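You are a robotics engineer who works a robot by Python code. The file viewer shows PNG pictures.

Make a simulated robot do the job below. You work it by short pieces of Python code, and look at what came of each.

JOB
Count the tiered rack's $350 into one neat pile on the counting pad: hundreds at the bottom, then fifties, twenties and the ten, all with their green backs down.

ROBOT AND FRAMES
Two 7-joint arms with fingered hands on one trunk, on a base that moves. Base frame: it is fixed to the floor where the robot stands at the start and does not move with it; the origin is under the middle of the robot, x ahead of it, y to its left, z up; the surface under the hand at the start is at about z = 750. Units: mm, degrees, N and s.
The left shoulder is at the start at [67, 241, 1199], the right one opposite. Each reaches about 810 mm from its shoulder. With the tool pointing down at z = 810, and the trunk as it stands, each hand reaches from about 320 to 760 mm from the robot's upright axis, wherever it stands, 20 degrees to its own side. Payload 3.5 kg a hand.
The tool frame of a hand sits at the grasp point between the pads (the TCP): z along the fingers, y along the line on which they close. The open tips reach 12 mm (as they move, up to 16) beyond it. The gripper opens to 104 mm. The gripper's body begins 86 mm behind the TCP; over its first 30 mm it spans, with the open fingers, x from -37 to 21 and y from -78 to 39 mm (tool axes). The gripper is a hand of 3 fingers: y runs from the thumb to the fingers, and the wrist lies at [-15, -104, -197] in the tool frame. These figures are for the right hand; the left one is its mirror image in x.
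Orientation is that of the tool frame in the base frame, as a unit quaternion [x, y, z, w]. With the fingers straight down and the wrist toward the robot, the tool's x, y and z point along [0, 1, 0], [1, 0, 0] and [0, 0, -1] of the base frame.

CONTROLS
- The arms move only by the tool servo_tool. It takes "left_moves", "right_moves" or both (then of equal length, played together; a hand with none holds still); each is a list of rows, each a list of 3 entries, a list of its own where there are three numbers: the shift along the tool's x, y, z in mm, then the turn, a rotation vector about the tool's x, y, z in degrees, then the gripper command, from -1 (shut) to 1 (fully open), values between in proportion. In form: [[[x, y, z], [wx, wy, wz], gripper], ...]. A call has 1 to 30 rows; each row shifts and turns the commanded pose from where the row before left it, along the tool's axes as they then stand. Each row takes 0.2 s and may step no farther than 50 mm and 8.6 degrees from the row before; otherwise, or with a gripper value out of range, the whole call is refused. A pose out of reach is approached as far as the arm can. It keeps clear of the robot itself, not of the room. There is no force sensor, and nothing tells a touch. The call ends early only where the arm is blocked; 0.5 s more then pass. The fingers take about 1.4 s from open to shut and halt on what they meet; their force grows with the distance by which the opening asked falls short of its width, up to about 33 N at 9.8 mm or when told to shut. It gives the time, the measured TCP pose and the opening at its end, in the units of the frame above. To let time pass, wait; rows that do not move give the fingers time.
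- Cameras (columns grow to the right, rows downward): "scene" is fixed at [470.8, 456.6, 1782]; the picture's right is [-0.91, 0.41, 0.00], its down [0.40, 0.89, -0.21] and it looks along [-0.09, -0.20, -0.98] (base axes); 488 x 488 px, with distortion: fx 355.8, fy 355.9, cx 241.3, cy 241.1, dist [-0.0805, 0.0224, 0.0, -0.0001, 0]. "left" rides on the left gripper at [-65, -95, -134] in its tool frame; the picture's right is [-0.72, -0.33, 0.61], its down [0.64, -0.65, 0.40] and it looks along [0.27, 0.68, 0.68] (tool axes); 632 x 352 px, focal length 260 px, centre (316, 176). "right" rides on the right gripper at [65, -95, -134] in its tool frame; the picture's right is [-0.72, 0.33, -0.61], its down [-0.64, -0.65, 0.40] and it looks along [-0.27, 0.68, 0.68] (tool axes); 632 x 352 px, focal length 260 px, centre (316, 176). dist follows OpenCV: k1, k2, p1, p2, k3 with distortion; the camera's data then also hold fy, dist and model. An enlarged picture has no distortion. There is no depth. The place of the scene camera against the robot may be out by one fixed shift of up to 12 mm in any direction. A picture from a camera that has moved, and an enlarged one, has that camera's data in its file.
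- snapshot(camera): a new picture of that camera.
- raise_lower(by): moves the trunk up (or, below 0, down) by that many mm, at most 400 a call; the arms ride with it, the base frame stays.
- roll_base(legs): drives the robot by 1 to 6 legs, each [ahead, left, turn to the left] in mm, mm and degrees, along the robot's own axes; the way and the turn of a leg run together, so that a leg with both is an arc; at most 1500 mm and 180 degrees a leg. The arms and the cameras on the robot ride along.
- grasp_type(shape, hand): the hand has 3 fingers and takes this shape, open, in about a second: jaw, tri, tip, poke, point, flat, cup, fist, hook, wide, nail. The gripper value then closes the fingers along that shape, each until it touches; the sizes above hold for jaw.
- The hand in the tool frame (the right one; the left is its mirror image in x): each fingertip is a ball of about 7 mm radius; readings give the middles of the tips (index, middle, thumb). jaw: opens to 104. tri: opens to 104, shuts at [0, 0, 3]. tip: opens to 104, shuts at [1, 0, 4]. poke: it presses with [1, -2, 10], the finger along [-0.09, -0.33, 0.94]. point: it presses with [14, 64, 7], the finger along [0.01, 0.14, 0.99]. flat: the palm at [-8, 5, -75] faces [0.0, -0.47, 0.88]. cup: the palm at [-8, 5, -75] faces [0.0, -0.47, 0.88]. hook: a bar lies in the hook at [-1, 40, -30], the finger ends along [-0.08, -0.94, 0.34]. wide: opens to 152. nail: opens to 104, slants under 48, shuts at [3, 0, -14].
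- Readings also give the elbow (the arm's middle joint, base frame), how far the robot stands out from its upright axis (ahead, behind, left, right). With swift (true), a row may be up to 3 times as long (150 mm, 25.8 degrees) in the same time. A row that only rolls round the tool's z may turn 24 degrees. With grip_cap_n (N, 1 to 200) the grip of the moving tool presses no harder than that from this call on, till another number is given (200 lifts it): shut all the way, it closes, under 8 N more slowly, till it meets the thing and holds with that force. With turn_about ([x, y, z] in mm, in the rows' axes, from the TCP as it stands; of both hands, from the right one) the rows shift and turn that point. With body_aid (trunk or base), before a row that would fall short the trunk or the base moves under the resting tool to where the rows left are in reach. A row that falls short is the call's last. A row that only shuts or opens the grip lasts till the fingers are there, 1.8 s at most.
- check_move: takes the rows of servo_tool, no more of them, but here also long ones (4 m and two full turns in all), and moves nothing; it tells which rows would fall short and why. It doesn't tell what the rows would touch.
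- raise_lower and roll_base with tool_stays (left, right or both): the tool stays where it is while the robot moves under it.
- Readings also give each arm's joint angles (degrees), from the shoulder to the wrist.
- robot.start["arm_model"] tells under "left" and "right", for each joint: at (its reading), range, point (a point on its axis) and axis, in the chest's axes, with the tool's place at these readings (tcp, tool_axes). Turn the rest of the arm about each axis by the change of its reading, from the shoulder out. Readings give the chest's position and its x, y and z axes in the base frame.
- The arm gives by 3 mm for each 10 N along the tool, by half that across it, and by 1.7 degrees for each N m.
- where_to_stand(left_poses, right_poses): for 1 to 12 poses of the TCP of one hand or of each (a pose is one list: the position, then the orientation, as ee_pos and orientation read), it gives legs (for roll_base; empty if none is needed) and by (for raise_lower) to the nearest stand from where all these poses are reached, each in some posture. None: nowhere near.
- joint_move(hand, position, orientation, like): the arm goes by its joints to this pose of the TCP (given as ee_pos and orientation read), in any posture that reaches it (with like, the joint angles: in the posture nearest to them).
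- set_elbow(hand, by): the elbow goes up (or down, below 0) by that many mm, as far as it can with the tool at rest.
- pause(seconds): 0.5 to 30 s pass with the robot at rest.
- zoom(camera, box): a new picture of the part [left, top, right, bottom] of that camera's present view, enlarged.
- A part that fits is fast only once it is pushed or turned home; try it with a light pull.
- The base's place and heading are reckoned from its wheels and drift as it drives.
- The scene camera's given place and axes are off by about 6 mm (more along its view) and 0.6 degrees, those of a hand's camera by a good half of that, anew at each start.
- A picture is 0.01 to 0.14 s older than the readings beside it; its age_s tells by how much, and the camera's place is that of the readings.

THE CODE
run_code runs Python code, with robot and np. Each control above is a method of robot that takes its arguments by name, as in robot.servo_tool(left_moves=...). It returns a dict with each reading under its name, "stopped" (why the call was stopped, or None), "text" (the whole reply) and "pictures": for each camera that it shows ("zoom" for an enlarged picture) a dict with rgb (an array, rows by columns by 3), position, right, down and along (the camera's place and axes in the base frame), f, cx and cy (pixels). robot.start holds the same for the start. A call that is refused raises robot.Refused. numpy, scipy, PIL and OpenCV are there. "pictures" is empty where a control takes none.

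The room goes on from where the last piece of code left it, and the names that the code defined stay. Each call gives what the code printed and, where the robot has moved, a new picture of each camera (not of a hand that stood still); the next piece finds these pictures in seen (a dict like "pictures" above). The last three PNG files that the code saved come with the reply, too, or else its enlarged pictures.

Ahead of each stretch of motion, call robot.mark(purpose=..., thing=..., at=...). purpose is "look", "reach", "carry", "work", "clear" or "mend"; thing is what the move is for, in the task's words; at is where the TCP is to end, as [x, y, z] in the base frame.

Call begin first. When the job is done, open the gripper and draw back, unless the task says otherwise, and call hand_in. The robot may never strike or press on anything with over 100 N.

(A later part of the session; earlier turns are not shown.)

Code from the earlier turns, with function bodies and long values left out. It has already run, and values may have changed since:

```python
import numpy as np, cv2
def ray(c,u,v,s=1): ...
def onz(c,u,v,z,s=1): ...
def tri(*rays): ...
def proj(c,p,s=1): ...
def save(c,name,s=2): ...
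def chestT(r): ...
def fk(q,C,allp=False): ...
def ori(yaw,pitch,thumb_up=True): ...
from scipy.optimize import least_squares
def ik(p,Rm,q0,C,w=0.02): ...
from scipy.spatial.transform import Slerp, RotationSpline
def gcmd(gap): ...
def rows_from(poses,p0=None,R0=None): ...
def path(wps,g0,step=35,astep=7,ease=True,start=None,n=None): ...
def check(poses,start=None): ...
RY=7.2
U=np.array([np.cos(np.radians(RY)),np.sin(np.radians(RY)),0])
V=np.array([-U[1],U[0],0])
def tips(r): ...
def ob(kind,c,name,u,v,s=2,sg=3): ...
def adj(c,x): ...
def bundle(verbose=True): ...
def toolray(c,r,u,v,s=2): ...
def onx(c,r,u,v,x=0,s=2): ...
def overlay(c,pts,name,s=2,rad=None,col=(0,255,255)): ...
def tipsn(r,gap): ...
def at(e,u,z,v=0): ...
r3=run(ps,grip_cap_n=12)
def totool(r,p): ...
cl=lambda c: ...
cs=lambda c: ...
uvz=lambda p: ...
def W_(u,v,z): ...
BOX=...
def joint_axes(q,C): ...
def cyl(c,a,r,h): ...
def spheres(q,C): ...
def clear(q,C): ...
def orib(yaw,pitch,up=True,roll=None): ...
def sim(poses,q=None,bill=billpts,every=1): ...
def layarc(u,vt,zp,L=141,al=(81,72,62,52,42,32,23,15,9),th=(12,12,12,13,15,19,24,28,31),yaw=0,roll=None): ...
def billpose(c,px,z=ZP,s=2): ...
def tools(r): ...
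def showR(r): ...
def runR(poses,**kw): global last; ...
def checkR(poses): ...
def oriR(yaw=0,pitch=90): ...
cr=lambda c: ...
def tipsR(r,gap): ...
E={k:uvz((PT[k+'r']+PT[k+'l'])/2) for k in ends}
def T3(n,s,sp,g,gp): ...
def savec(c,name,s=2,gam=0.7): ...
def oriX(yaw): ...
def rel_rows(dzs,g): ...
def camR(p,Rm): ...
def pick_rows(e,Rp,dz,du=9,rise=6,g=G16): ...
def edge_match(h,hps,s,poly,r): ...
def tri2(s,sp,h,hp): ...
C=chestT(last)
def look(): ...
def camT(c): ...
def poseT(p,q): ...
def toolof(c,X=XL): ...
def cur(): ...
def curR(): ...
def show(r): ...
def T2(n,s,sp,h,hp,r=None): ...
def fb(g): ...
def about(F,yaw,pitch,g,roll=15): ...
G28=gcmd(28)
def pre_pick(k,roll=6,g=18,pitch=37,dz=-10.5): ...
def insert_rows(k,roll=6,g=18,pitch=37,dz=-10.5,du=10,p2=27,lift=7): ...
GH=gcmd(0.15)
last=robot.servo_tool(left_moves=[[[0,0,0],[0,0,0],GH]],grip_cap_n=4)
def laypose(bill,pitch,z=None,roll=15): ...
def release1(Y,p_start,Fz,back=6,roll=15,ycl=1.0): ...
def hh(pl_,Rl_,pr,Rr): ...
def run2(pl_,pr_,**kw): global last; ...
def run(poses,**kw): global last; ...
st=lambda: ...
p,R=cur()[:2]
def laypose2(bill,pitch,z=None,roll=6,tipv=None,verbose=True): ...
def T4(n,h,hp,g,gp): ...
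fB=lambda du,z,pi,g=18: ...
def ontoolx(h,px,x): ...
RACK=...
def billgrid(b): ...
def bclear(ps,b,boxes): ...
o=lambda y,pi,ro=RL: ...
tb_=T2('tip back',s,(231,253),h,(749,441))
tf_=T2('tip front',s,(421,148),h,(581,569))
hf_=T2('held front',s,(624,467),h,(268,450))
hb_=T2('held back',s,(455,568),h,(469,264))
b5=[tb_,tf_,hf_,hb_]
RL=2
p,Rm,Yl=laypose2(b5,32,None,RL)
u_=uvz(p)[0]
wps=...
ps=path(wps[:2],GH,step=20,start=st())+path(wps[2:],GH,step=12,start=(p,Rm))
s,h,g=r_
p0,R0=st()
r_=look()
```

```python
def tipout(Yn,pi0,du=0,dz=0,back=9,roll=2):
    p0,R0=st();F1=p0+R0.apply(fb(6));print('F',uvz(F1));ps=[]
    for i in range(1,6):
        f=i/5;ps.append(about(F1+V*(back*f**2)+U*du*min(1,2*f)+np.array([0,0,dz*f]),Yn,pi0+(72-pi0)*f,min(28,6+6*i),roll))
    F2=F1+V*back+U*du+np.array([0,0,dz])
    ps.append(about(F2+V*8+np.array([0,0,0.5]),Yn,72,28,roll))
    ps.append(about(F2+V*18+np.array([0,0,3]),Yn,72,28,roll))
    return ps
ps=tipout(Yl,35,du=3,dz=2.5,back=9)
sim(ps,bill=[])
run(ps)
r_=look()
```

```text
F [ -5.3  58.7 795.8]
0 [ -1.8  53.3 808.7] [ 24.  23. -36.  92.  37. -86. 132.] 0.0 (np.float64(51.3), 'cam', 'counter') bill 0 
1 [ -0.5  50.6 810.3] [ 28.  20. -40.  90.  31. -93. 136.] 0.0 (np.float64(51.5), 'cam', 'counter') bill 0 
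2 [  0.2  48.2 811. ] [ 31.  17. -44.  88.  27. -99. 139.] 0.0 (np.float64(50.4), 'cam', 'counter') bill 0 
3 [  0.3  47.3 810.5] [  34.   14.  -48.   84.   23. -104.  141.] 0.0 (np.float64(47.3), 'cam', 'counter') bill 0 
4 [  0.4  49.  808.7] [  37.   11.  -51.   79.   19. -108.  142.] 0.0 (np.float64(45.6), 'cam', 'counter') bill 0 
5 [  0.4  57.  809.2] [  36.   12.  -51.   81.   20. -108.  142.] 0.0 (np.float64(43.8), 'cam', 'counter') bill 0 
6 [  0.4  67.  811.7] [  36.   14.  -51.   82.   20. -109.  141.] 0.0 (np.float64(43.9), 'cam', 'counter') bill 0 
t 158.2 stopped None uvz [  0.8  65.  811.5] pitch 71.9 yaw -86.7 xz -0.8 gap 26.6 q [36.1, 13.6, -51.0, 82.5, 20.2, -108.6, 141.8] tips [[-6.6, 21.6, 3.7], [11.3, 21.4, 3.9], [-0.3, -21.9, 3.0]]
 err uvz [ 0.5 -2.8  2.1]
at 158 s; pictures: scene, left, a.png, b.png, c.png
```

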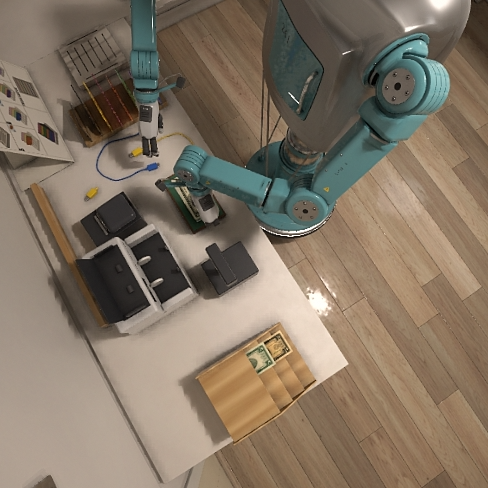

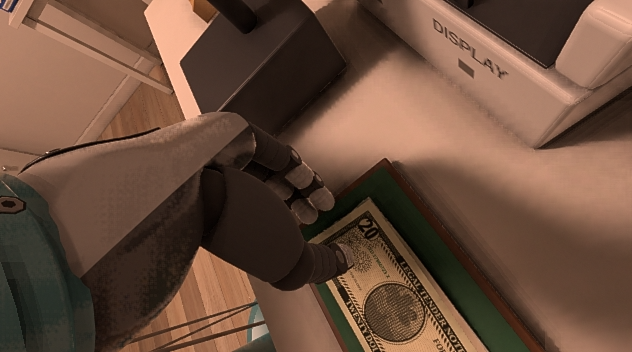

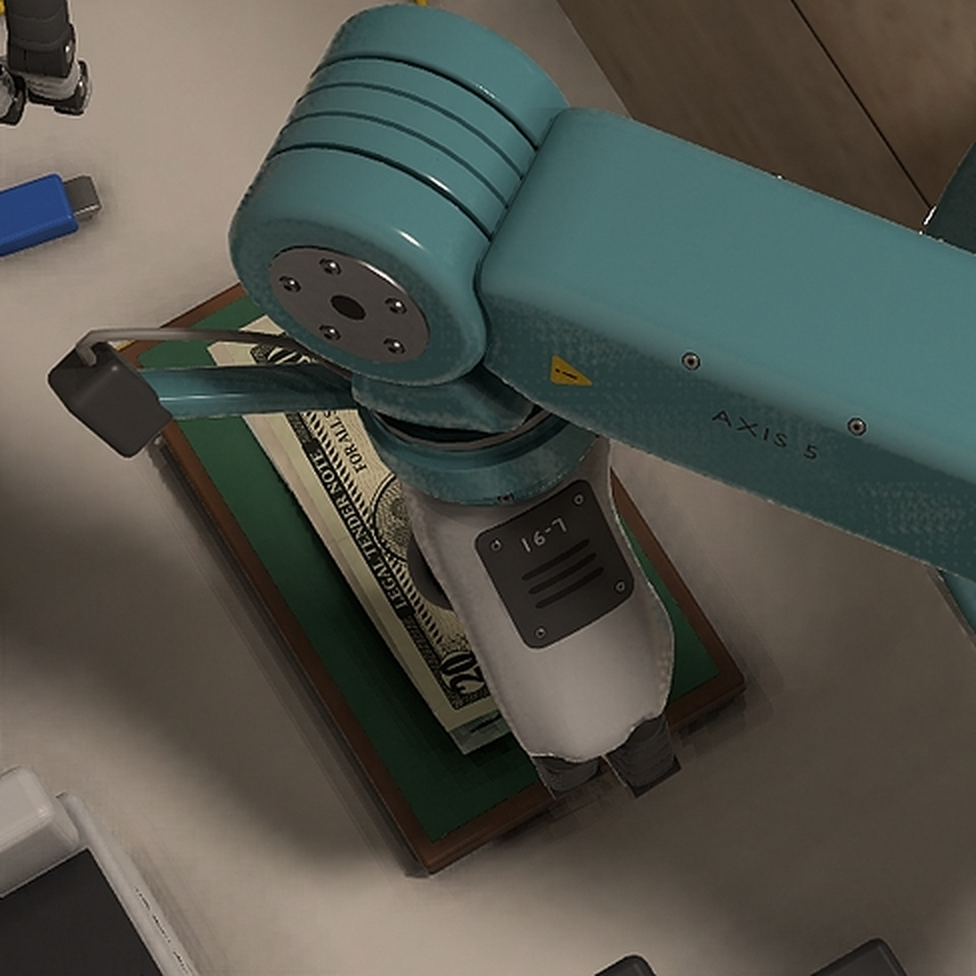

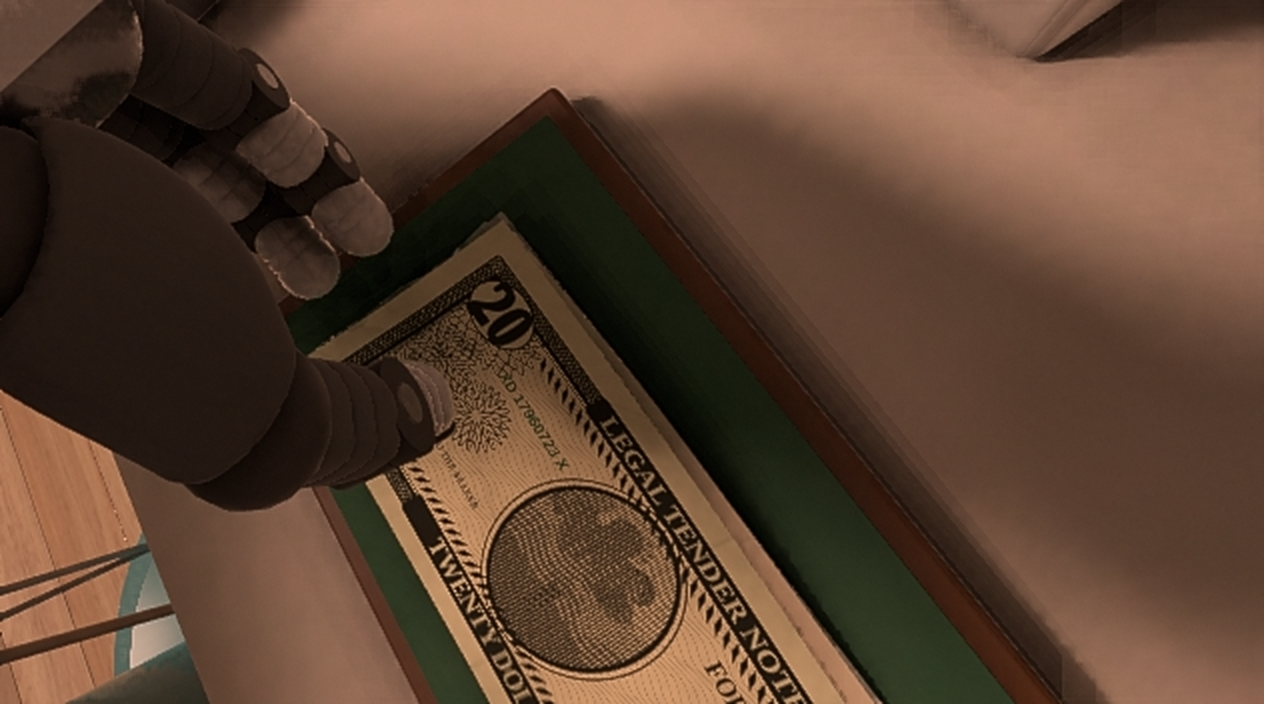

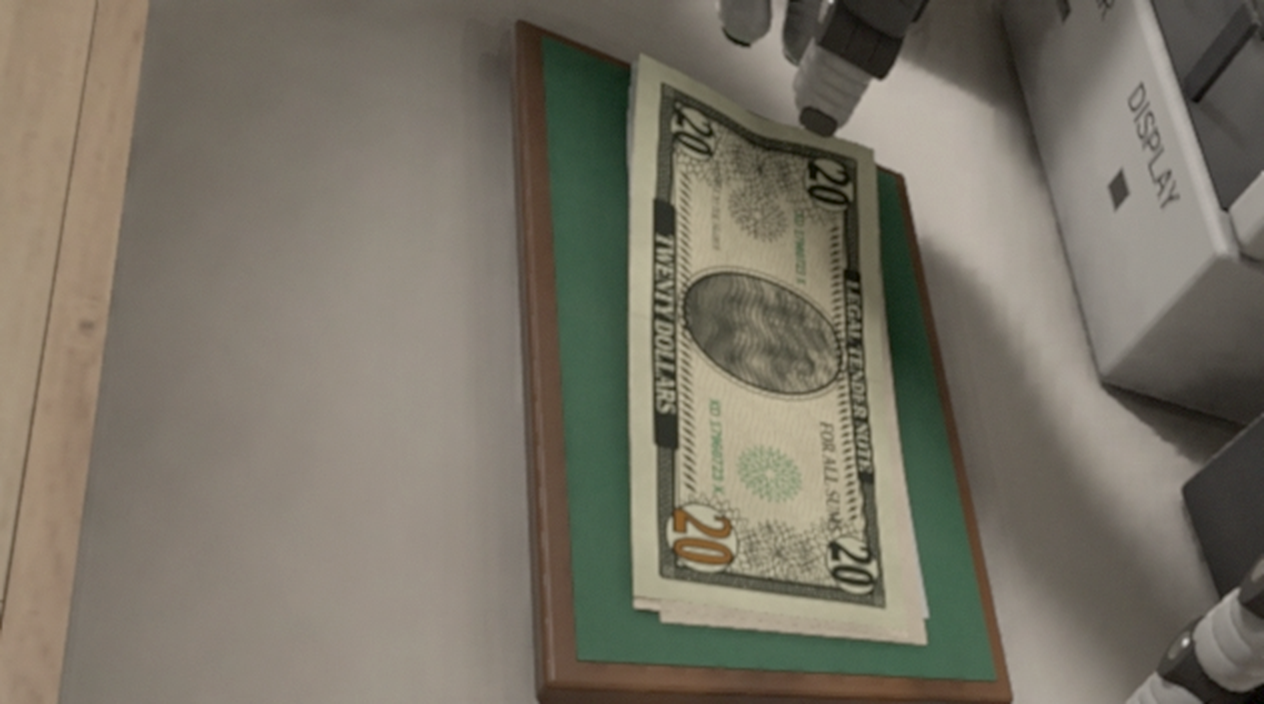

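```python
def tbv(g): return np.array([0.,-(7.8+g/2),3.2])
def aboutT(T,yaw,pitch,g,roll=0):
    Rm=ori(yaw,pitch,False)*R.from_euler('z',roll,degrees=True);return (T-Rm.apply(tbv(g)),Rm,gcmd(g))
e=E['A3'];YA=RY-0.4
fA=lambda du,z,pi,g=26:aboutT(W_(e[0]+du,e[1]-1,e[2]+z),YA,pi,g)
BOX0=dict(BOX)
BOX.update({'table':([-130,-600,700],[400,640,750]),'t4':RACK['t4'],'A2':RACK['A2']})
del BOX['rackR'];BOX.update({k:RACK[k] for k in ('wR','wR2','wR3')})
pA=fA(-45,22,50);pB=fA(-13,-7,50)
p0,R0=st()
Ra=orib(RY-95,70,True,2)
sl=Slerp([0,1],R.concatenate([Ra,pA[1]]));print(np.degrees((Ra.inv()*pA[1]).magnitude()))
wps=[(W_(-14,80,845),Ra,G28),(W_(-80,140,882),sl(0.2),G28),(W_(-118,290,895),sl(0.6),gcmd(26)),(W_(-85,440,895),sl(0.93),gcmd(26)),pA,pB]
ps=path(wps,G28,step=42,astep=7.5,start=st())
q=sim(ps,bill=[])
ins=[fA(-6,-11.5,50),fA(3.8,-11.5,50),fA(3.8,-5,47),fA(3.8,1,40),fA(4.5,6,33),fA(5.5,9,26),fA(6,10,20)]
print();q=sim(ins,q,bill=[])
print(robot.check_move(left_moves=rows_from(ps+ins,*st()))['text'][:600])
```

```text
99.21601203492538
0 [ -5.1  71.5 828.9] [  36.   17.  -51.   89.   22. -111.  139.] 0.0 (np.float64(61.3), 'cam', 'counter') bill 0 
1 [-21.5  86.5 852.3] [  34.   22.  -51.  100.   23. -114.  137.] 0.0 (np.float64(58.0), 'back', 'panel') bill 0 
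2 [-48.5 107.5 868.8] [  37.   31.  -61.  112.   26. -115.  143.] 0.0 (np.float64(63.4), 'back', 'panel') bill 0 
3 [-74.  131.4 879.9] [  41.   38.  -71.  122.   26. -115.  147.] 0.0 (np.float64(70.6), 'fing', 'dbase') bill 0 
4 [-88.  155.2 884.7] [  40.   43.  -76.  128.   20. -115.  146.] 0.0 (np.float64(67.8), 'fing', 'dbase') bill 0 
5 [-99.7 180.7 888.3] [  39.   49.  -81.  134.   13. -114.  144.] 0.0 (np.float64(67.6), 'fing', 'dbase') bill 0 
6 [-109.4  207.7  891.2] [  39.   55.  -86.  138.    4. -111.  141.] 0.0 (np.float64(74.6), 'fing', 'dbase') bill 0 
7 [-116.3  235.9  893.4] [  37.   62.  -91.  141.   -6. -106.  139.] 0.0 (np.float64(81.2), 'fing', 'dbase') bill 0 
8 [-119.2  264.9  894.6] [  36.   69.  -96.  141.  -16. -100.  137.] 0.0 (np.float64(84.6), 'fing', 'dbase') bill 0 
9 [-117.4  294.4  895. ] [ 34.  75. -99. 139. -26. -92. 137.] 0.0 (np.float64(84.0), 'fing', 'dbase') bill 0 
10 [-112.3  327.3  895. ] [  33.   82. -101.  135.  -35.  -84.  139.] 0.0 (np.float64(84.5), 'fing', 'dbase') bill 0 
11 [-105.5  363.2  895. ] [  32.   87. -103.  130.  -45.  -76.  144.] 0.0 (np.float64(96.2), 'fing', 'dbase') bill 0 
12 [-97.4 398.4 895. ] [  31.   90. -103.  122.  -55.  -71.  150.] 0.0 (np.float64(104.3), 'fing', 'wR') bill 0 
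13 [-88.5 429.7 895. ] [  30.   91. -104.  114.  -66.  -68.  158.] 0.0 (np.float64(94.0), 'fing', 'wR') bill 0 
14 [-73.4 455.2 893. ] [  31.   91. -103.  106.  -71.  -66.  164.] 0.0 (np.float64(84.1), 'fing', 'wR') bill 0 
15 [-36.8 477.1 882.6] [  33.   87. -101.   95.  -74.  -60.  169.] 0.0 (np.float64(65.4), 'fing', 'wR') bill 0 
16 [  5.2 490.8 866.8] [ -8.  79. -48.  84. -85. -48. 172.] 1.3 (np.float64(38.4), 'fing', 'wR2') bill 0 
17 [ 37.8 493.7 845.7] [  1.  71. -49.  75. -90. -41. 172.] 6.8 (np.float64(25.9), 'fing', 'wR2') bill 0 
18 [ 52.5 493.  830.3] [  8.  68. -55.  70. -90. -41. 172.] 9.8 (np.float64(23.0), 'fing', 'wR2') bill 0 

0 [ 59.5 493.  825.8] [ 11.  67. -57.  68. -90. -40. 172.] 11.1 (np.float64(22.2), 'fing', 'wR3') bill 0 
1 [ 69.3 493.  825.8] [ 13.  66. -58.  66. -90. -39. 172.] 11.9 (np.float64(21.9), 'fing', 'wR3') bill 0 
2 [ 68.4 493.  833. ] [ 12.  66. -59.  67. -90. -43. 172.] 12.7 (np.float64(21.7), 'fing', 't4') bill 0 
3 [ 66.3 493.  840.5] [ 13.  64. -61.  65. -90. -52. 172.] 16.6 (np.float64(20.9), 'fing', 'wR3') bill 0 
4 [ 64.7 493.  846.7] [ 13.  62. -64.  62. -90. -60. 172.] 21.5 (np.float64(19.3), 'fing', 'wR3') bill 0 
5 [ 63.3 493.1 850.6] [ 14.  59. -66.  58. -90. -68. 172.] 27.8 (np.float64(17.2), 'fing', 'wR3') bill 0 
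6 [ 61.7 493.1 852.1] [ 15.  56. -67.  54. -90. -73. 172.] 34.5 (np.float64(15.7), 'fing', 'wR3') bill 0 
every row is in reach
left fingertips at the last pose, as now bent (base frame): [[456.0, 568.0, 870.0], [454.0, 585.0, 870.0], [440.0, 572.0, 830.0]]
at 158 s; pictures: scene
```

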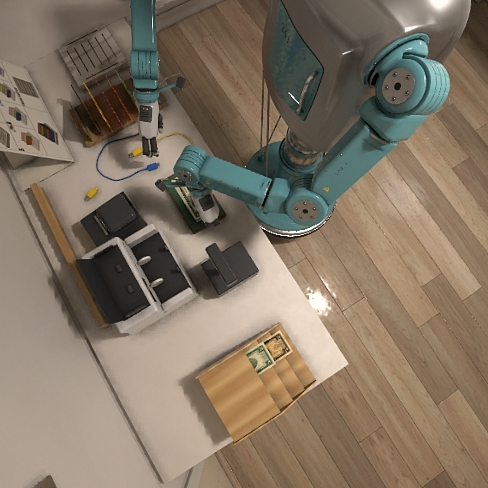

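```python
ck=robot.check_move(left_moves=rows_from(ps+ins,*st()));print({k:v for k,v in ck.items() if k not in('text','pictures')})
Rb=orib(RY-92,46,True,8)
sl=Slerp([0,1],R.concatenate([Rb,pA[1]]));print(np.degrees((Rb.inv()*pA[1]).magnitude()))
wps=[(W_(-14,80,843),orib(RY-89,62,True,3),G28),(W_(-80,140,880),Rb,G28),(W_(-112,290,900),sl(0.35),gcmd(26)),(W_(-85,440,900),sl(0.82),gcmd(26)),pA,pB]
ps=path(wps,G28,step=42,astep=8,start=st())
q=sim(ps,bill=[])
print();q=sim(ins,q,bill=[])
```

```text
{'stopped': None, 'every row is in reach': '', 'left fingertips at the last pose, as now bent (base frame)': [[456.0, 568.0, 870.0], [454.0, 585.0, 870.0], [440.0, 572.0, 830.0]]}
109.08867854036113
0 [ -3.3  69.9 825.1] [  35.   17.  -49.   89.   23. -109.  141.] 0.0 (np.float64(58.0), 'cam', 'counter') bill 0 
1 [-17.5  83.1 846.7] [  30.   24.  -43.  100.   28. -107.  138.] 0.0 (np.float64(49.3), 'back', 'panel') bill 0 
2 [-48.5 107.2 865.5] [  22.   33.  -37.  114.   34. -103.  136.] 0.0 (np.float64(51.5), 'back', 'panel') bill 0 
3 [-77.8 136.3 878.9] [ 12.  42. -29. 123.  42. -95. 132.] 0.0 (np.float64(47.0), 'fing', 'dbase') bill 0 
4 [-90.9 165.  885.8] [  7.  49. -27. 128.  40. -91. 130.] 0.0 (np.float64(56.5), 'fing', 'dbase') bill 0 
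5 [-101.5  197.   891.6] [  1.  56. -25. 133.  37. -87. 128.] 0.0 (np.float64(68.3), 'fing', 'dbase') bill 0 
6 [-109.1  230.2  896.1] [ -7.  65. -22. 137.  32. -80. 127.] 0.0 (np.float64(76.9), 'fing', 'dbase') bill 0 
7 [-112.8  262.3  899. ] [-16.  75. -20. 139.  26. -72. 130.] 0.0 (np.float64(81.9), 'fing', 'dbase') bill 0 
8 [-111.9  290.9  900. ] [-22.  86. -22. 139.  16. -63. 138.] 0.0 (np.float64(82.3), 'fing', 'dbase') bill 0 
9 [-108.5  316.4  900. ] [-24.  94. -27. 138.   4. -59. 146.] 0.0 (np.float64(82.0), 'fing', 'dbase') bill 0 
10 [-104.9  340.5  900. ] [-24.  98. -33. 136.  -9. -58. 152.] 0.0 (np.float64(87.5), 'fing', 'dbase') bill 0 
11 [-101.1  363.7  900. ] [-25. 100. -37. 133. -21. -58. 157.] 0.0 (np.float64(97.4), 'fing', 'dbase') bill 0 
12 [-96.9 386.2 900. ] [-26. 101. -41. 129. -33. -59. 161.] 0.0 (np.float64(110.2), 'fing', 'dbase') bill 0 
13 [-92.4 408.2 900. ] [-27. 101. -44. 125. -43. -61. 164.] 0.0 (np.float64(101.4), 'fing', 'wR') bill 0 
14 [-87.4 430.1 900. ] [-29. 100. -45. 119. -53. -63. 167.] 0.0 (np.float64(96.1), 'fing', 'wR') bill 0 
15 [-76.3 452.6 898. ] [-29.  97. -45. 112. -61. -63. 169.] 0.0 (np.float64(89.5), 'fing', 'wR') bill 0 
16 [-40.2 475.  886.2] [-25.  90. -41. 100. -70. -55. 169.] 0.0 (np.float64(68.7), 'fing', 'wR') bill 0 
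17 [  3.7 490.4 868.2] [-21.  77. -31.  85. -88. -42. 172.] 0.4 (np.float64(39.7), 'fing', 'wR2') bill 0 
18 [ 37.4 493.7 845.8] [  0.  71. -49.  75. -90. -41. 172.] 6.8 (np.float64(26.0), 'fing', 'wR2') bill 0 
19 [ 52.5 493.  830.3] [  8.  68. -55.  70. -90. -41. 172.] 9.8 (np.float64(23.0), 'fing', 'wR2') bill 0 

0 [ 59.5 493.  825.8] [ 11.  67. -57.  68. -90. -40. 172.] 11.1 (np.float64(22.2), 'fing', 'wR3') bill 0 
1 [ 69.3 493.  825.8] [ 13.  66. -58.  66. -90. -39. 172.] 11.9 (np.float64(21.9), 'fing', 'wR3') bill 0 
2 [ 68.4 493.  833. ] [ 12.  66. -59.  67. -90. -43. 172.] 12.7 (np.float64(21.7), 'fing', 't4') bill 0 
3 [ 66.3 493.  840.5] [ 13.  64. -61.  65. -90. -52. 172.] 16.6 (np.float64(20.9), 'fing', 'wR3') bill 0 
4 [ 64.7 493.  846.7] [ 13.  62. -64.  62. -90. -60. 172.] 21.5 (np.float64(19.3), 'fing', 'wR3') bill 0 
5 [ 63.3 493.1 850.6] [ 14.  59. -66.  58. -90. -68. 172.] 27.8 (np.float64(17.2), 'fing', 'wR3') bill 0 
6 [ 61.7 493.1 852.1] [ 15.  56. -67.  54. -90. -73. 172.] 34.5 (np.float64(15.7), 'fing', 'wR3') bill 0
at 158 s; pictures: scene
```

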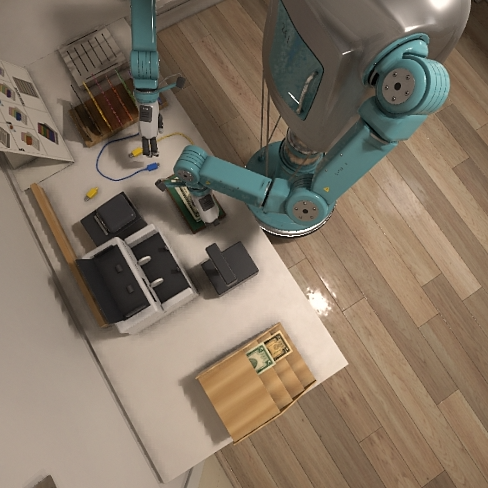

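```python
for nm in ('r1','r2','r3','r4','r5','r6'):
    r=globals()[nm]
    try: print(nm,uvz(np.array(r['left_ee_pos'])),r['left_joint angles'],r['left_elbow'],r['chest position'])
    except Exception as ex: print(nm,ex)
qA=np.array(r3['left_joint angles'])
print('natural branch');q=sim([pA,pB]+ins,qA,bill=[])
print('backwards');
qq=ik(pA[0],pA[1],qA,C)[0]
q=sim(ps[:-3][::-1],qq,bill=[])
```

```text
r1 [-101.4  488.6  849.8] [-20.8, 5.5, 63.8, 104.8, 97.2, -53.2, -73.0] [-60.7, 293.0, 931.5] [47.0, 0.0, 1202.9]
r2 [-59.8 495.5 779.9] [-7.3, 6.1, 63.7, 81.0, 106.2, -57.8, -98.6] [3.8, 297.7, 909.3] [47.0, 0.0, 1202.9]
r3 [-34.  496.2 784.5] [-4.6, 7.6, 61.9, 80.0, 104.4, -55.8, -97.3] [16.9, 306.5, 908.5] [47.0, 0.0, 1202.9]
r4 [-170.9  480.6  879. ] [-32.4, 1.9, 69.6, 115.5, 99.3, -56.1, -65.8] [-117.4, 278.6, 963.0] [47.3, 0.0, 1202.4]
r5 [ -7.   19.2 911.6] [9.9, 12.5, -7.1, 104.1, 49.8, -84.2, 102.6] [104.2, 304.0, 991.3] [26.4, 0.5, 1282.1]
r6 [ -5.9  53.8 817.3] [10.3, 20.3, -17.5, 93.2, 44.9, -72.3, 102.1] [102.5, 335.6, 1000.1] [26.8, -1.2, 1282.3]
natural branch
0 [ 20.5 493.  859.3] [ -1.  13.  53.  78.  88. -47. -84.] 0.0 (np.float64(32.4), 'fing', 'wR2') bill 0 
1 [ 52.5 493.  830.3] [  7.  15.  52.  65.  90. -47. -93.] 0.0 (np.float64(26.0), 'fing', 'wR2') bill 0 
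2 [ 59.5 493.  825.8] [  8.  16.  52.  62.  90. -47. -95.] 0.0 (np.float64(26.0), 'fing', 'wR2') bill 0 
3 [ 69.3 493.  825.8] [ 10.  16.  51.  60.  90. -46. -96.] 0.0 (np.float64(22.9), 'fing', 't4') bill 0 
4 [ 68.4 493.  833. ] [ 10.  16.  53.  60.  93. -48. -99.] 0.0 (np.float64(21.1), 'fing', 't4') bill 0 
5 [ 66.3 493.  840.5] [  12.   15.   58.   55.  100.  -54. -110.] 0.0 (np.float64(22.7), 'fing', 't4') bill 0 
6 [ 64.7 493.  846.7] [  15.   15.   63.   48.  106.  -61. -120.] 0.0 (np.float64(24.6), 'fing', 't4') bill 0 
7 [ 63.3 493.1 850.6] [  18.   19.   67.   35.  111.  -70. -130.] 0.0 (np.float64(26.0), 'fing', 'wR3') bill 0 
8 [ 61.7 493.1 852.1] [  23.   28.   69.   12.  114.  -80. -144.] 2.7 (np.float64(23.5), 'wrist', 'table') bill 0 
backwards
0 [-40.2 475.  886.2] [-10.   5.  57. 100.  73. -49. -59.] 0.0 (np.float64(68.7), 'fing', 'wR') bill 0 
1 [-76.3 452.6 898. ] [-14.  -1.  59. 112.  65. -53. -46.] 0.0 (np.float64(89.5), 'fing', 'wR') bill 0 
2 [-87.4 430.1 900. ] [-13.  -6.  59. 119.  54. -57. -34.] 0.0 (np.float64(96.1), 'fing', 'wR') bill 0 
3 [-92.4 408.2 900. ] [-10. -10.  58. 125.  43. -63. -24.] 0.0 (np.float64(101.4), 'fing', 'wR') bill 0 
4 [-96.9 386.2 900. ] [ -8. -14.  57. 129.  33. -69. -16.] 0.0 (np.float64(110.2), 'fing', 'dbase') bill 0 
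5 [-101.1  363.7  900. ] [ -5. -18.  56. 133.  24. -75.  -9.] 0.0 (np.float64(97.4), 'fing', 'dbase') bill 0 
6 [-104.9  340.5  900. ] [ -2. -21.  54. 136.  15. -82.  -3.] 0.0 (np.float64(87.5), 'fing', 'dbase') bill 0 
7 [-108.5  316.4  900. ] [ -0. -23.  50. 138.   7. -87.   5.] 0.0 (np.float64(82.0), 'fing', 'dbase') bill 0 
8 [-111.9  290.9  900. ] [ -1. -23.  44. 139.  -0. -93.  14.] 0.0 (np.float64(82.3), 'fing', 'dbase') bill 0 
9 [-112.8  262.3  899. ] [ -1. -23.  37. 139.  -6. -98.  24.] 0.0 (np.float64(81.9), 'fing', 'dbase') bill 0 
10 [-109.1  230.2  896.1] [  -0.  -23.   31.  137.  -11. -103.   33.] 0.0 (np.float64(76.9), 'fing', 'dbase') bill 0 
11 [-101.5  197.   891.6] [   1.  -23.   26.  133.  -14. -108.   43.] 0.0 (np.float64(68.3), 'fing', 'dbase') bill 0 
12 [-90.9 165.  885.8] [   4.  -23.   23.  128.  -16. -111.   52.] 0.0 (np.float64(56.5), 'fing', 'dbase') bill 0 
13 [-77.8 136.3 878.9] [   6.  -23.   20.  123.  -16. -113.   62.] 0.0 (np.float64(47.0), 'fing', 'dbase') bill 0 
14 [-48.5 107.2 865.5] [   9.  -23.   11.  114.  -25. -109.   73.] 0.0 (np.float64(51.5), 'back', 'panel') bill 0 
15 [-17.5  83.1 846.7] [  14.  -23.    6.  100.  -33. -105.   83.] 0.0 (np.float64(49.3), 'back', 'panel') bill 0 
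16 [ -3.3  69.9 825.1] [  18.  -23.    2.   89.  -39. -102.   93.] 0.0 (np.float64(58.0), 'cam', 'counter') bill 0
at 158 s; pictures: none, as the robot has not moved
```

```python
def pose_of(q):
    Wm=fk(q,C);return Wm[:3,3].copy(),R.from_matrix(Wm[:3,:3])
def desc(Rm):
    z=Rm.apply([0,0,1]);return 'pitch %.0f yaw %.0f y.z %.2f x.z %.2f'%(np.degrees(np.arcsin(-z[2])),np.degrees(np.arctan2(z@V,z@U)),Rm.apply([0,1,0])[2],Rm.apply([1,0,0])[2])
qs=np.array(last['left_joint angles'])
pa_,Ra_=W_(-85,135,882),orib(RY-88,46,True,10)
qa=ik(pa_,Ra_,np.array([8,25,-15,123,35,-100,125.]),C)[0]
pb_,Rb_=W_(-70,478,895),pA[1]
qb=ik(pb_,Rb_,np.array([-15,8,57,105,85,-50,-65.]),C)[0]
print(qa.round(),qb.round())
for t in np.linspace(0,1,11):
    q=qa*(1-t)+qb*t;p,Rm=pose_of(q);print(round(t,1),uvz(p),desc(Rm),clear(q,C))
print(last['chest position'],C[:3,3] if hasattr(C,'shape') else C)
```

```text
[   2.   30.  -16.  126.   32. -102.  124.] [-15.   5.  59.  98.  91. -52. -76.]
0.0 [-85. 135. 882.] pitch 46 yaw -88 y.z -0.68 x.z -0.12 (np.float64(53.5), 'fing', 'dbase')
0.1 [-76.2 130.5 889.6] pitch 40 yaw -97 y.z -0.74 x.z -0.21 (np.float64(54.0), 'fing', 'dbase')
0.2 [-66.2 134.4 898.6] pitch 36 yaw -102 y.z -0.73 x.z -0.36 (np.float64(42.5), 'back', 'panel')
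0.3 [-55.2 147.1 906.9] pitch 34 yaw -104 y.z -0.64 x.z -0.53 (np.float64(26.6), 'back', 'panel')
0.4 [-43.8 168.6 912.9] pitch 35 yaw -103 y.z -0.48 x.z -0.67 (np.float64(15.4), 'back', 'panel')
0.5 [-32.8 198.9 915.9] pitch 38 yaw -98 y.z -0.25 x.z -0.75 (np.float64(10.7), 'fing', 'panel')
0.6 [-24.  238.  915.8] pitch 42 yaw -88 y.z -0.01 x.z -0.74 (np.float64(6.5), 'fing', 'panel')
0.7 [-19.6 286.2 913. ] pitch 47 yaw -73 y.z 0.23 x.z -0.65 (np.float64(8.6), 'fing', 'panel')
0.8 [-23.1 343.3 908. ] pitch 50 yaw -52 y.z 0.43 x.z -0.48 (np.float64(46.9), 'fing', 'panel')
0.9 [-38.5 408.2 901.6] pitch 52 yaw -27 y.z 0.57 x.z -0.25 (np.float64(80.0), 'fing', 'wR2')
1.0 [-70. 478. 895.] pitch 50 yaw -0 y.z 0.64 x.z -0.00 (np.float64(86.8), 'fing', 'wR')
[27.0, 0.2, 1282.7] [  26.8    0.3 1282. ]
at 158 s; pictures: none, as the robot has not moved
```

```python
RT=lambda t:pose_of(qa*(1-t)+qb*t)[1]
G26=gcmd(26)
Rq=lambda t,dy=0:R.from_euler('z',dy,degrees=True)*RT(t)
wps=[(W_(-14,80,843),orib(RY-89,62,True,3),G28),(W_(-72,135,880),Ra_,G26),(W_(-92,200,900),Rq(0.35,14),G26),(W_(-95,275,908),Rq(0.6,14),G26),(W_(-90,360,908),Rq(0.8,10),G26),(W_(-55,465,892),Rq(0.98),G26),pA,pB]
ps=path(wps,G28,step=42,astep=8.2,start=st())
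q=sim(ps,bill=[]);print(len(ps))
ins=[fA(-6,-11.5,50),fA(3.8,-11.5,50),fA(3.8,-5,47),fA(3.8,1,41),fA(4.5,6,35),fA(5.5,9,29),fA(6,10,25)]
print();q=sim(ins,q,bill=[])
print(robot.check_move(left_moves=rows_from(ps,*st()))['text'][:600])
```

```text
0 [ -3.5  70.  825.2] [  34.   17.  -48.   89.   23. -109.  141.] 0.0 (np.float64(58.3), 'cam', 'counter') bill 0 
1 [-18.3  83.9 847.5] [  29.   24.  -43.  101.   28. -107.  139.] 0.0 (np.float64(48.9), 'back', 'panel') bill 0 
2 [-50.3 111.5 867.9] [  20.   34.  -36.  115.   34. -102.  137.] 0.0 (np.float64(50.9), 'fing', 'dbase') bill 0 
3 [-72.8 136.6 880.6] [ 10.  43. -28. 123.  41. -92. 134.] 0.0 (np.float64(46.4), 'fing', 'dbase') bill 0 
4 [-79.6 152.1 886.7] [  3.  49. -24. 127.  41. -82. 128.] 0.0 (np.float64(49.3), 'fing', 'dbase') bill 0 
5 [-84.5 164.8 891.4] [ -4.  55. -20. 129.  42. -71. 122.] 0.0 (np.float64(53.7), 'fing', 'dbase') bill 0 
6 [-87.9 176.3 894.9] [-12.  60. -16. 129.  43. -58. 116.] 0.0 (np.float64(57.2), 'fing', 'dbase') bill 0 
7 [-90.3 188.1 897.8] [-20.  65. -12. 128.  45. -44. 110.] 0.0 (np.float64(57.7), 'fing', 'dbase') bill 0 
8 [-92.2 201.8 900.3] [-28.  71.  -8. 126.  47. -30. 104.] 0.0 (np.float64(58.9), 'fing', 'dbase') bill 0 
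9 [-93.8 217.2 902.9] [-39.  69.   1. 126.  40. -26. 101.] 0.0 (np.float64(64.6), 'fing', 'dbase') bill 0 
10 [-94.8 233.6 905.2] [-47.  66.   7. 126.  34. -20.  97.] 0.0 (np.float64(70.7), 'fing', 'dbase') bill 0 
11 [-95.2 251.2 907. ] [-52.  64.  12. 124.  29. -13.  92.] 0.0 (np.float64(74.4), 'fing', 'dbase') bill 0 
12 [-95.1 269.9 908. ] [-55.  61.  15. 122.  25.  -6.  88.] 0.0 (np.float64(74.6), 'fing', 'dbase') bill 0 
13 [-94.6 289.9 908. ] [-57.  56.  17. 121.  20.  -3.  83.] 0.0 (np.float64(74.5), 'fing', 'dbase') bill 0 
14 [-93.9 311.7 908. ] [-57.  52.  20. 119.  15.  -1.  78.] 0.0 (np.float64(77.4), 'fing', 'dbase') bill 0 
15 [-92.5 335.3 908. ] [-57.  47.  22. 117.  11.   3.  74.] 0.0 (np.float64(86.5), 'fing', 'dbase') bill 0 
16 [-89.9 360.9 908. ] [-55.  43.  23. 114.   7.   7.  69.] 0.0 (np.float64(98.3), 'fing', 'dbase') bill 0 
17 [-83.6 392.  906.1] [-54.  41.  25. 111.   4.   9.  65.] 0.0 (np.float64(104.0), 'fing', 'wR') bill 0 
18 [-73.1 426.5 901.3] [-50.  40.  27. 105.   1.  12.  60.] 0.0 (np.float64(88.7), 'fing', 'wR') bill 0 
19 [-60.  456.7 894.7] [-45.  39.  27.  99.  -3.  15.  55.] 0.0 (np.float64(80.4), 'fing', 'wR') bill 0 
20 [-38.2 477.4 885.2] [-39.  39.  25.  92.  -5.  16.  53.] 0.0 (np.float64(68.3), 'fing', 'wR') bill 0 
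21 [  3.3 490.7 868.5] [-27.  42.  19.  83.  -6.  17.  52.] 0.0 (np.float64(40.3), 'fing', 'wR2') bill 0 
22 [ 37.6 493.7 845.7] [-16.  41.  12.  72.  -8.  19.  51.] 0.0 (np.float64(27.7), 'fing', 'wR2') bill 0 
23 [ 52.5 493.  830.3] [-10.  41.   9.  65.  -9.  22.  50.] 0.0 (np.float64(26.0), 'fing', 'wR2') bill 0 
24

0 [ 59.5 493.  825.8] [-7. 40.  8. 62. -9. 23. 50.] 0.0 (np.float64(26.0), 'fing', 'wR2') bill 0 
1 [ 69.3 493.  825.8] [ -5.  41.   6.  60. -10.  23.  50.] 0.0 (np.float64(22.9), 'fing', 't4') bill 0 
2 [ 68.4 493.  833. ] [-5. 39.  9. 60. -9. 26. 48.] 0.0 (np.float64(21.1), 'fing', 't4') bill 0 
3 [ 66.6 493.  840.3] [-4. 35. 13. 57. -9. 33. 43.] 0.0 (np.float64(22.3), 'fing', 't4') bill 0 
4 [ 65.4 493.  846.4] [-1. 33. 15. 51. -8. 42. 39.] 0.0 (np.float64(23.9), 'fing', 't4') bill 0 
5 [ 64.4 493.  850.2] [ 3. 31. 16. 42. -7. 52. 36.] 0.0 (np.float64(25.7), 'fing', 't4') bill 0 
6 [ 63.5 493.1 851.7] [ 8. 31. 16. 33. -7. 61. 34.] 0.0 (np.float64(26.0), 'fing', 'wR3') bill 0 
every row is in reach
left fingertips at the last pose, as now bent (base frame): [[455.0, 568.0, 839.0], [453.0, 585.0, 839.0], [421.0, 570.0, 813.0]]
at 158 s; pictures: scene
```

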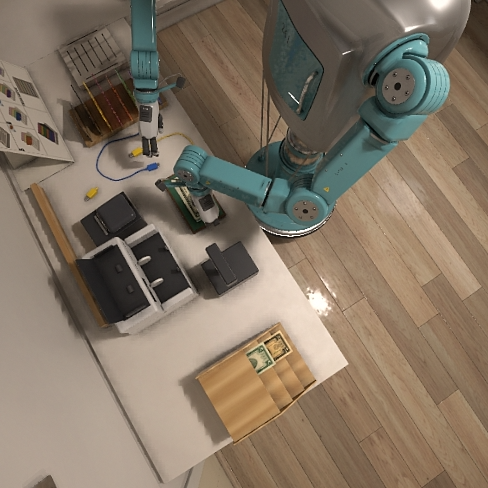

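```python
robot.mark(purpose="reach",thing="green-side-up twenty",at=[float(x) for x in ins[-1][0]])
run(ps)
h=robot.zoom(camera="left",box=[250,150,490,330])['pictures']['zoom'];save(h,'b.png')
s=robot.zoom(camera="scene",box=[150,145,250,245])['pictures']['zoom'];save(s,'a.png')
c=cl(h)
pts=[W_(51.4,461.1,821.5),W_(51.9,527.1,821.5),W_(64,460.7,821),W_(64,527.8,821),W_(105.6,470,846.4),W_(-5.9,461.7,796),W_(-5.9,528.1,796)]
overlay(c,pts,'c.png');print([proj(c,p,2).round(0) for p in pts]);print(last['left_elbow'],last['chest position'])
```

```text
t 163.4 stopped None uvz [ 54.6 492.5 828.5] pitch 50.0 yaw -0.3 xz -0.0 gap 25.6 q [-9.1, 40.0, 9.4, 64.2, -11.2, 22.0, 51.5] tips [[-6.8, 20.4, 4.5], [11.3, 20.1, 4.0], [0.5, -21.2, 2.9]]
 err uvz [ 1.7  1.1 -1.2]
[array([647., 217.]), array([353., 444.]), array([645., 192.]), array([365., 411.]), array([516.,  67.]), array([842., 580.]), array([395., 856.])]
[22.6, 436.9, 1049.8] [27.3, 0.1, 1282.3]
at 163 s; pictures: scene, left, b.png, a.png, c.png
```

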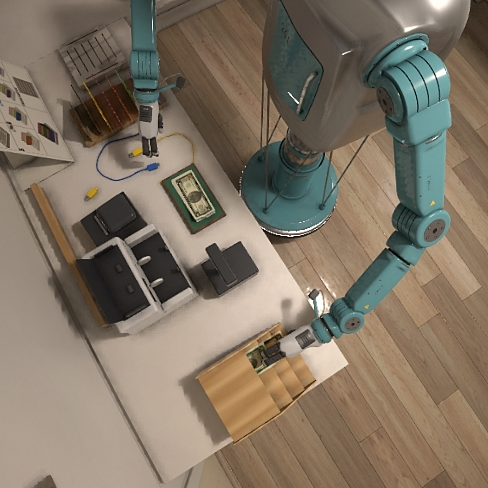

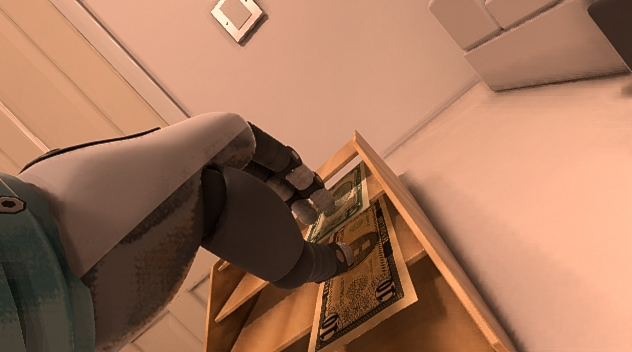

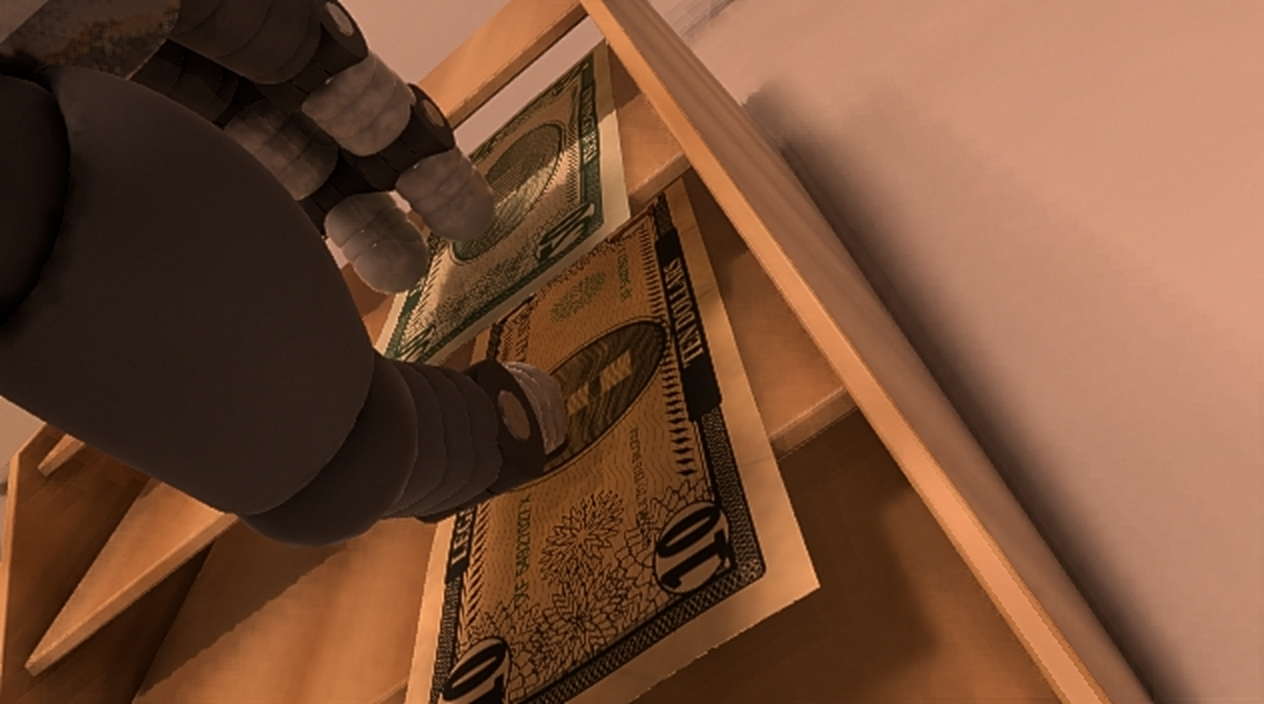

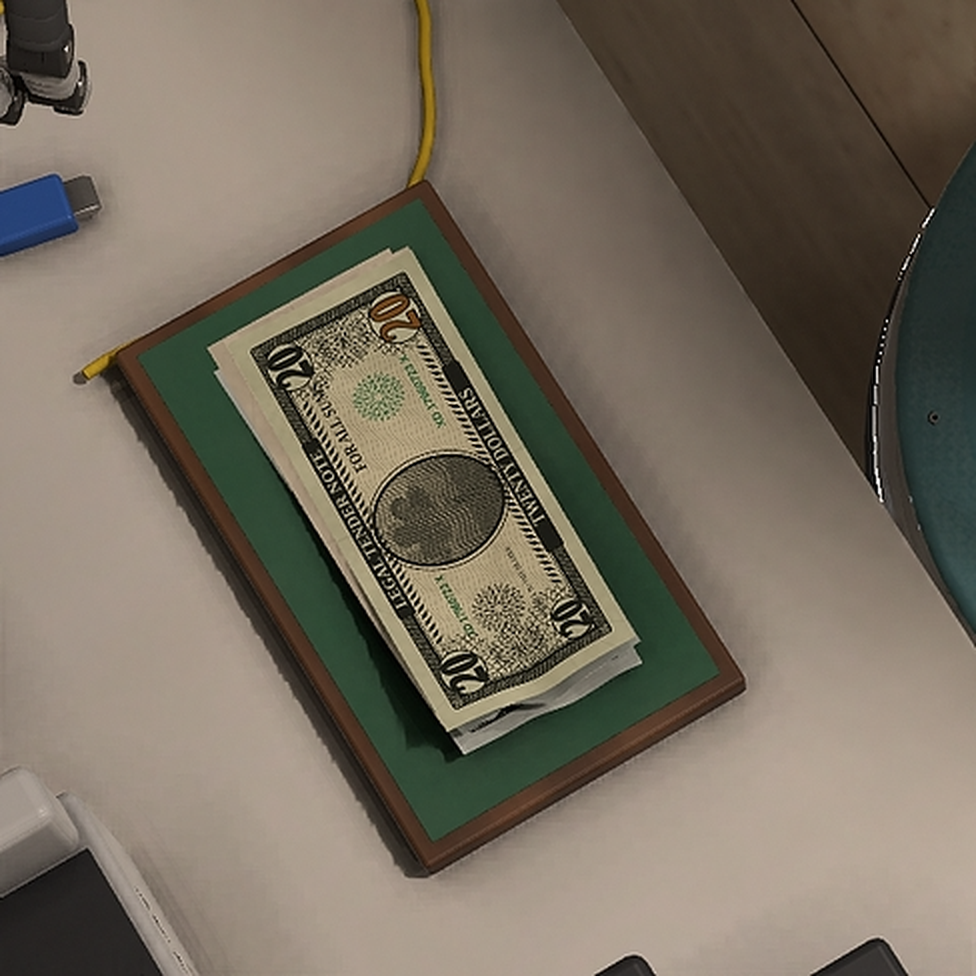

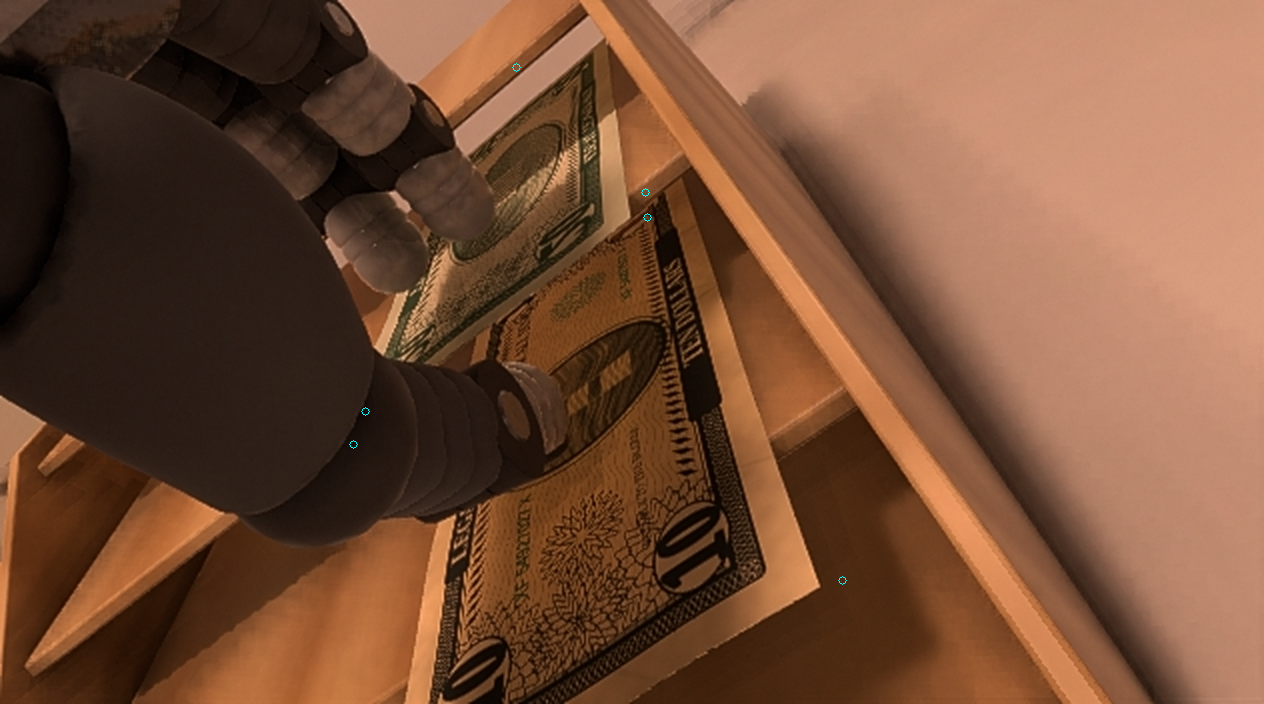

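```python
obs=[((51.4,461.1,821.5),(630,217)),((-5.9,461.7,796),(820,587)),((206.4,459.8,821.5),(606,40)),((149.1,461.7,796),(680,180)),((22,461.5,795.5),(771,440)),((64,461,821),(626,192))]
def res(d):
    return np.concatenate([proj(c,W_(*(np.array(p)+d)),2)-np.array(px) for p,px in obs[:3]+obs[4:]])
o_=least_squares(res,np.zeros(3));print(o_.x,o_.fun.round(1))
print([ (proj(c,W_(*(np.array(p)+o_.x)),2)).round(0) for p,px in obs])
J=o_.jac;print(np.sqrt(np.diag(np.linalg.inv(J.T@J)))*3)
p0,R0=cur();print('thumb',uvz(p0+R0.apply([0.5,-21.2,2.9])))
hz=robot.zoom(camera="left",box=[290,160,400,280])['pictures']['zoom'];save(hz,'b.png')
```

```text
[-1.8  1.8  2.1] [ 0.4  0.8 -0.8 -0.6 -4.2 -3.3  0.8  0.3  2.1  1.5]
[array([630., 218.]), array([819., 586.]), array([602.,  37.]), array([671., 157.]), array([772., 440.]), array([628., 194.])]
[0.9 0.3 0.6]
thumb [ 39.8 494.7 813.3]
at 163 s; pictures: b.png
```

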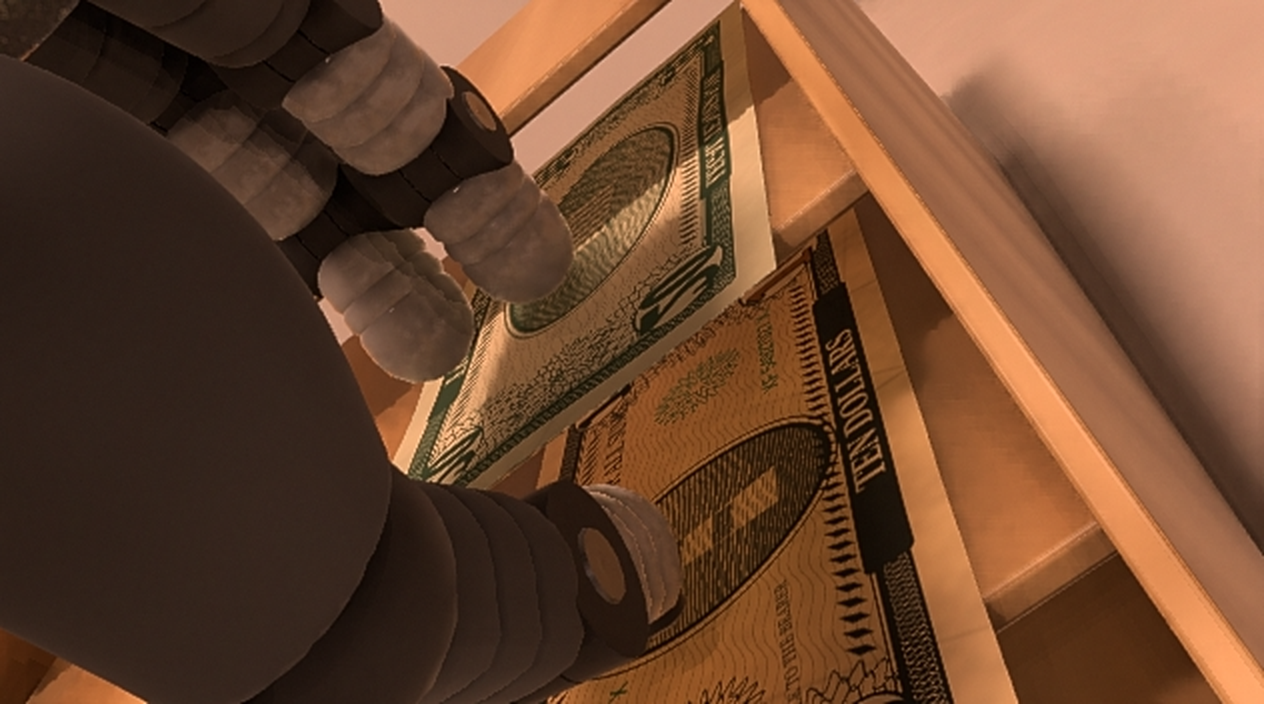

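```python
e=np.array([49.8,495.9,823.6])
fA=lambda du,z,pi,g=26:aboutT(W_(e[0]+du,e[1]-1.5,e[2]+z),YA,pi,g)
ps=[fA(-6,-11.3,50),fA(0,-11.3,50),fA(3.6,-11.3,50)]
run(ps)
p0,R0=cur();print('thumb',uvz(p0+R0.apply([0.5,-21.2,2.9])))
h=robot.zoom(camera="left",box=[290,160,400,280])['pictures']['zoom'];save(h,'b.png')
c=cl(h);print([ (proj(c,W_(*(np.array(p)+o_.x)),2)).round(0) for p,px in obs])
```

```text
t 164.4 stopped None uvz [ 66.4 493.5 825.7] pitch 50.2 yaw -0.6 xz -0.1 gap 25.6 q [-5.6, 40.3, 7.3, 61.1, -11.5, 22.3, 51.7] tips [[-6.8, 20.4, 4.5], [11.3, 20.1, 4.0], [0.5, -21.2, 2.9]]
 err uvz [-0.1 -1.7 -0.4]
thumb [ 52.7 493.2 811.9]
[array([763., 313.]), array([1076.,  963.]), array([724.,   7.]), array([831., 199.]), array([994., 691.]), array([760., 271.])]
at 164 s; pictures: scene, left, b.png
```

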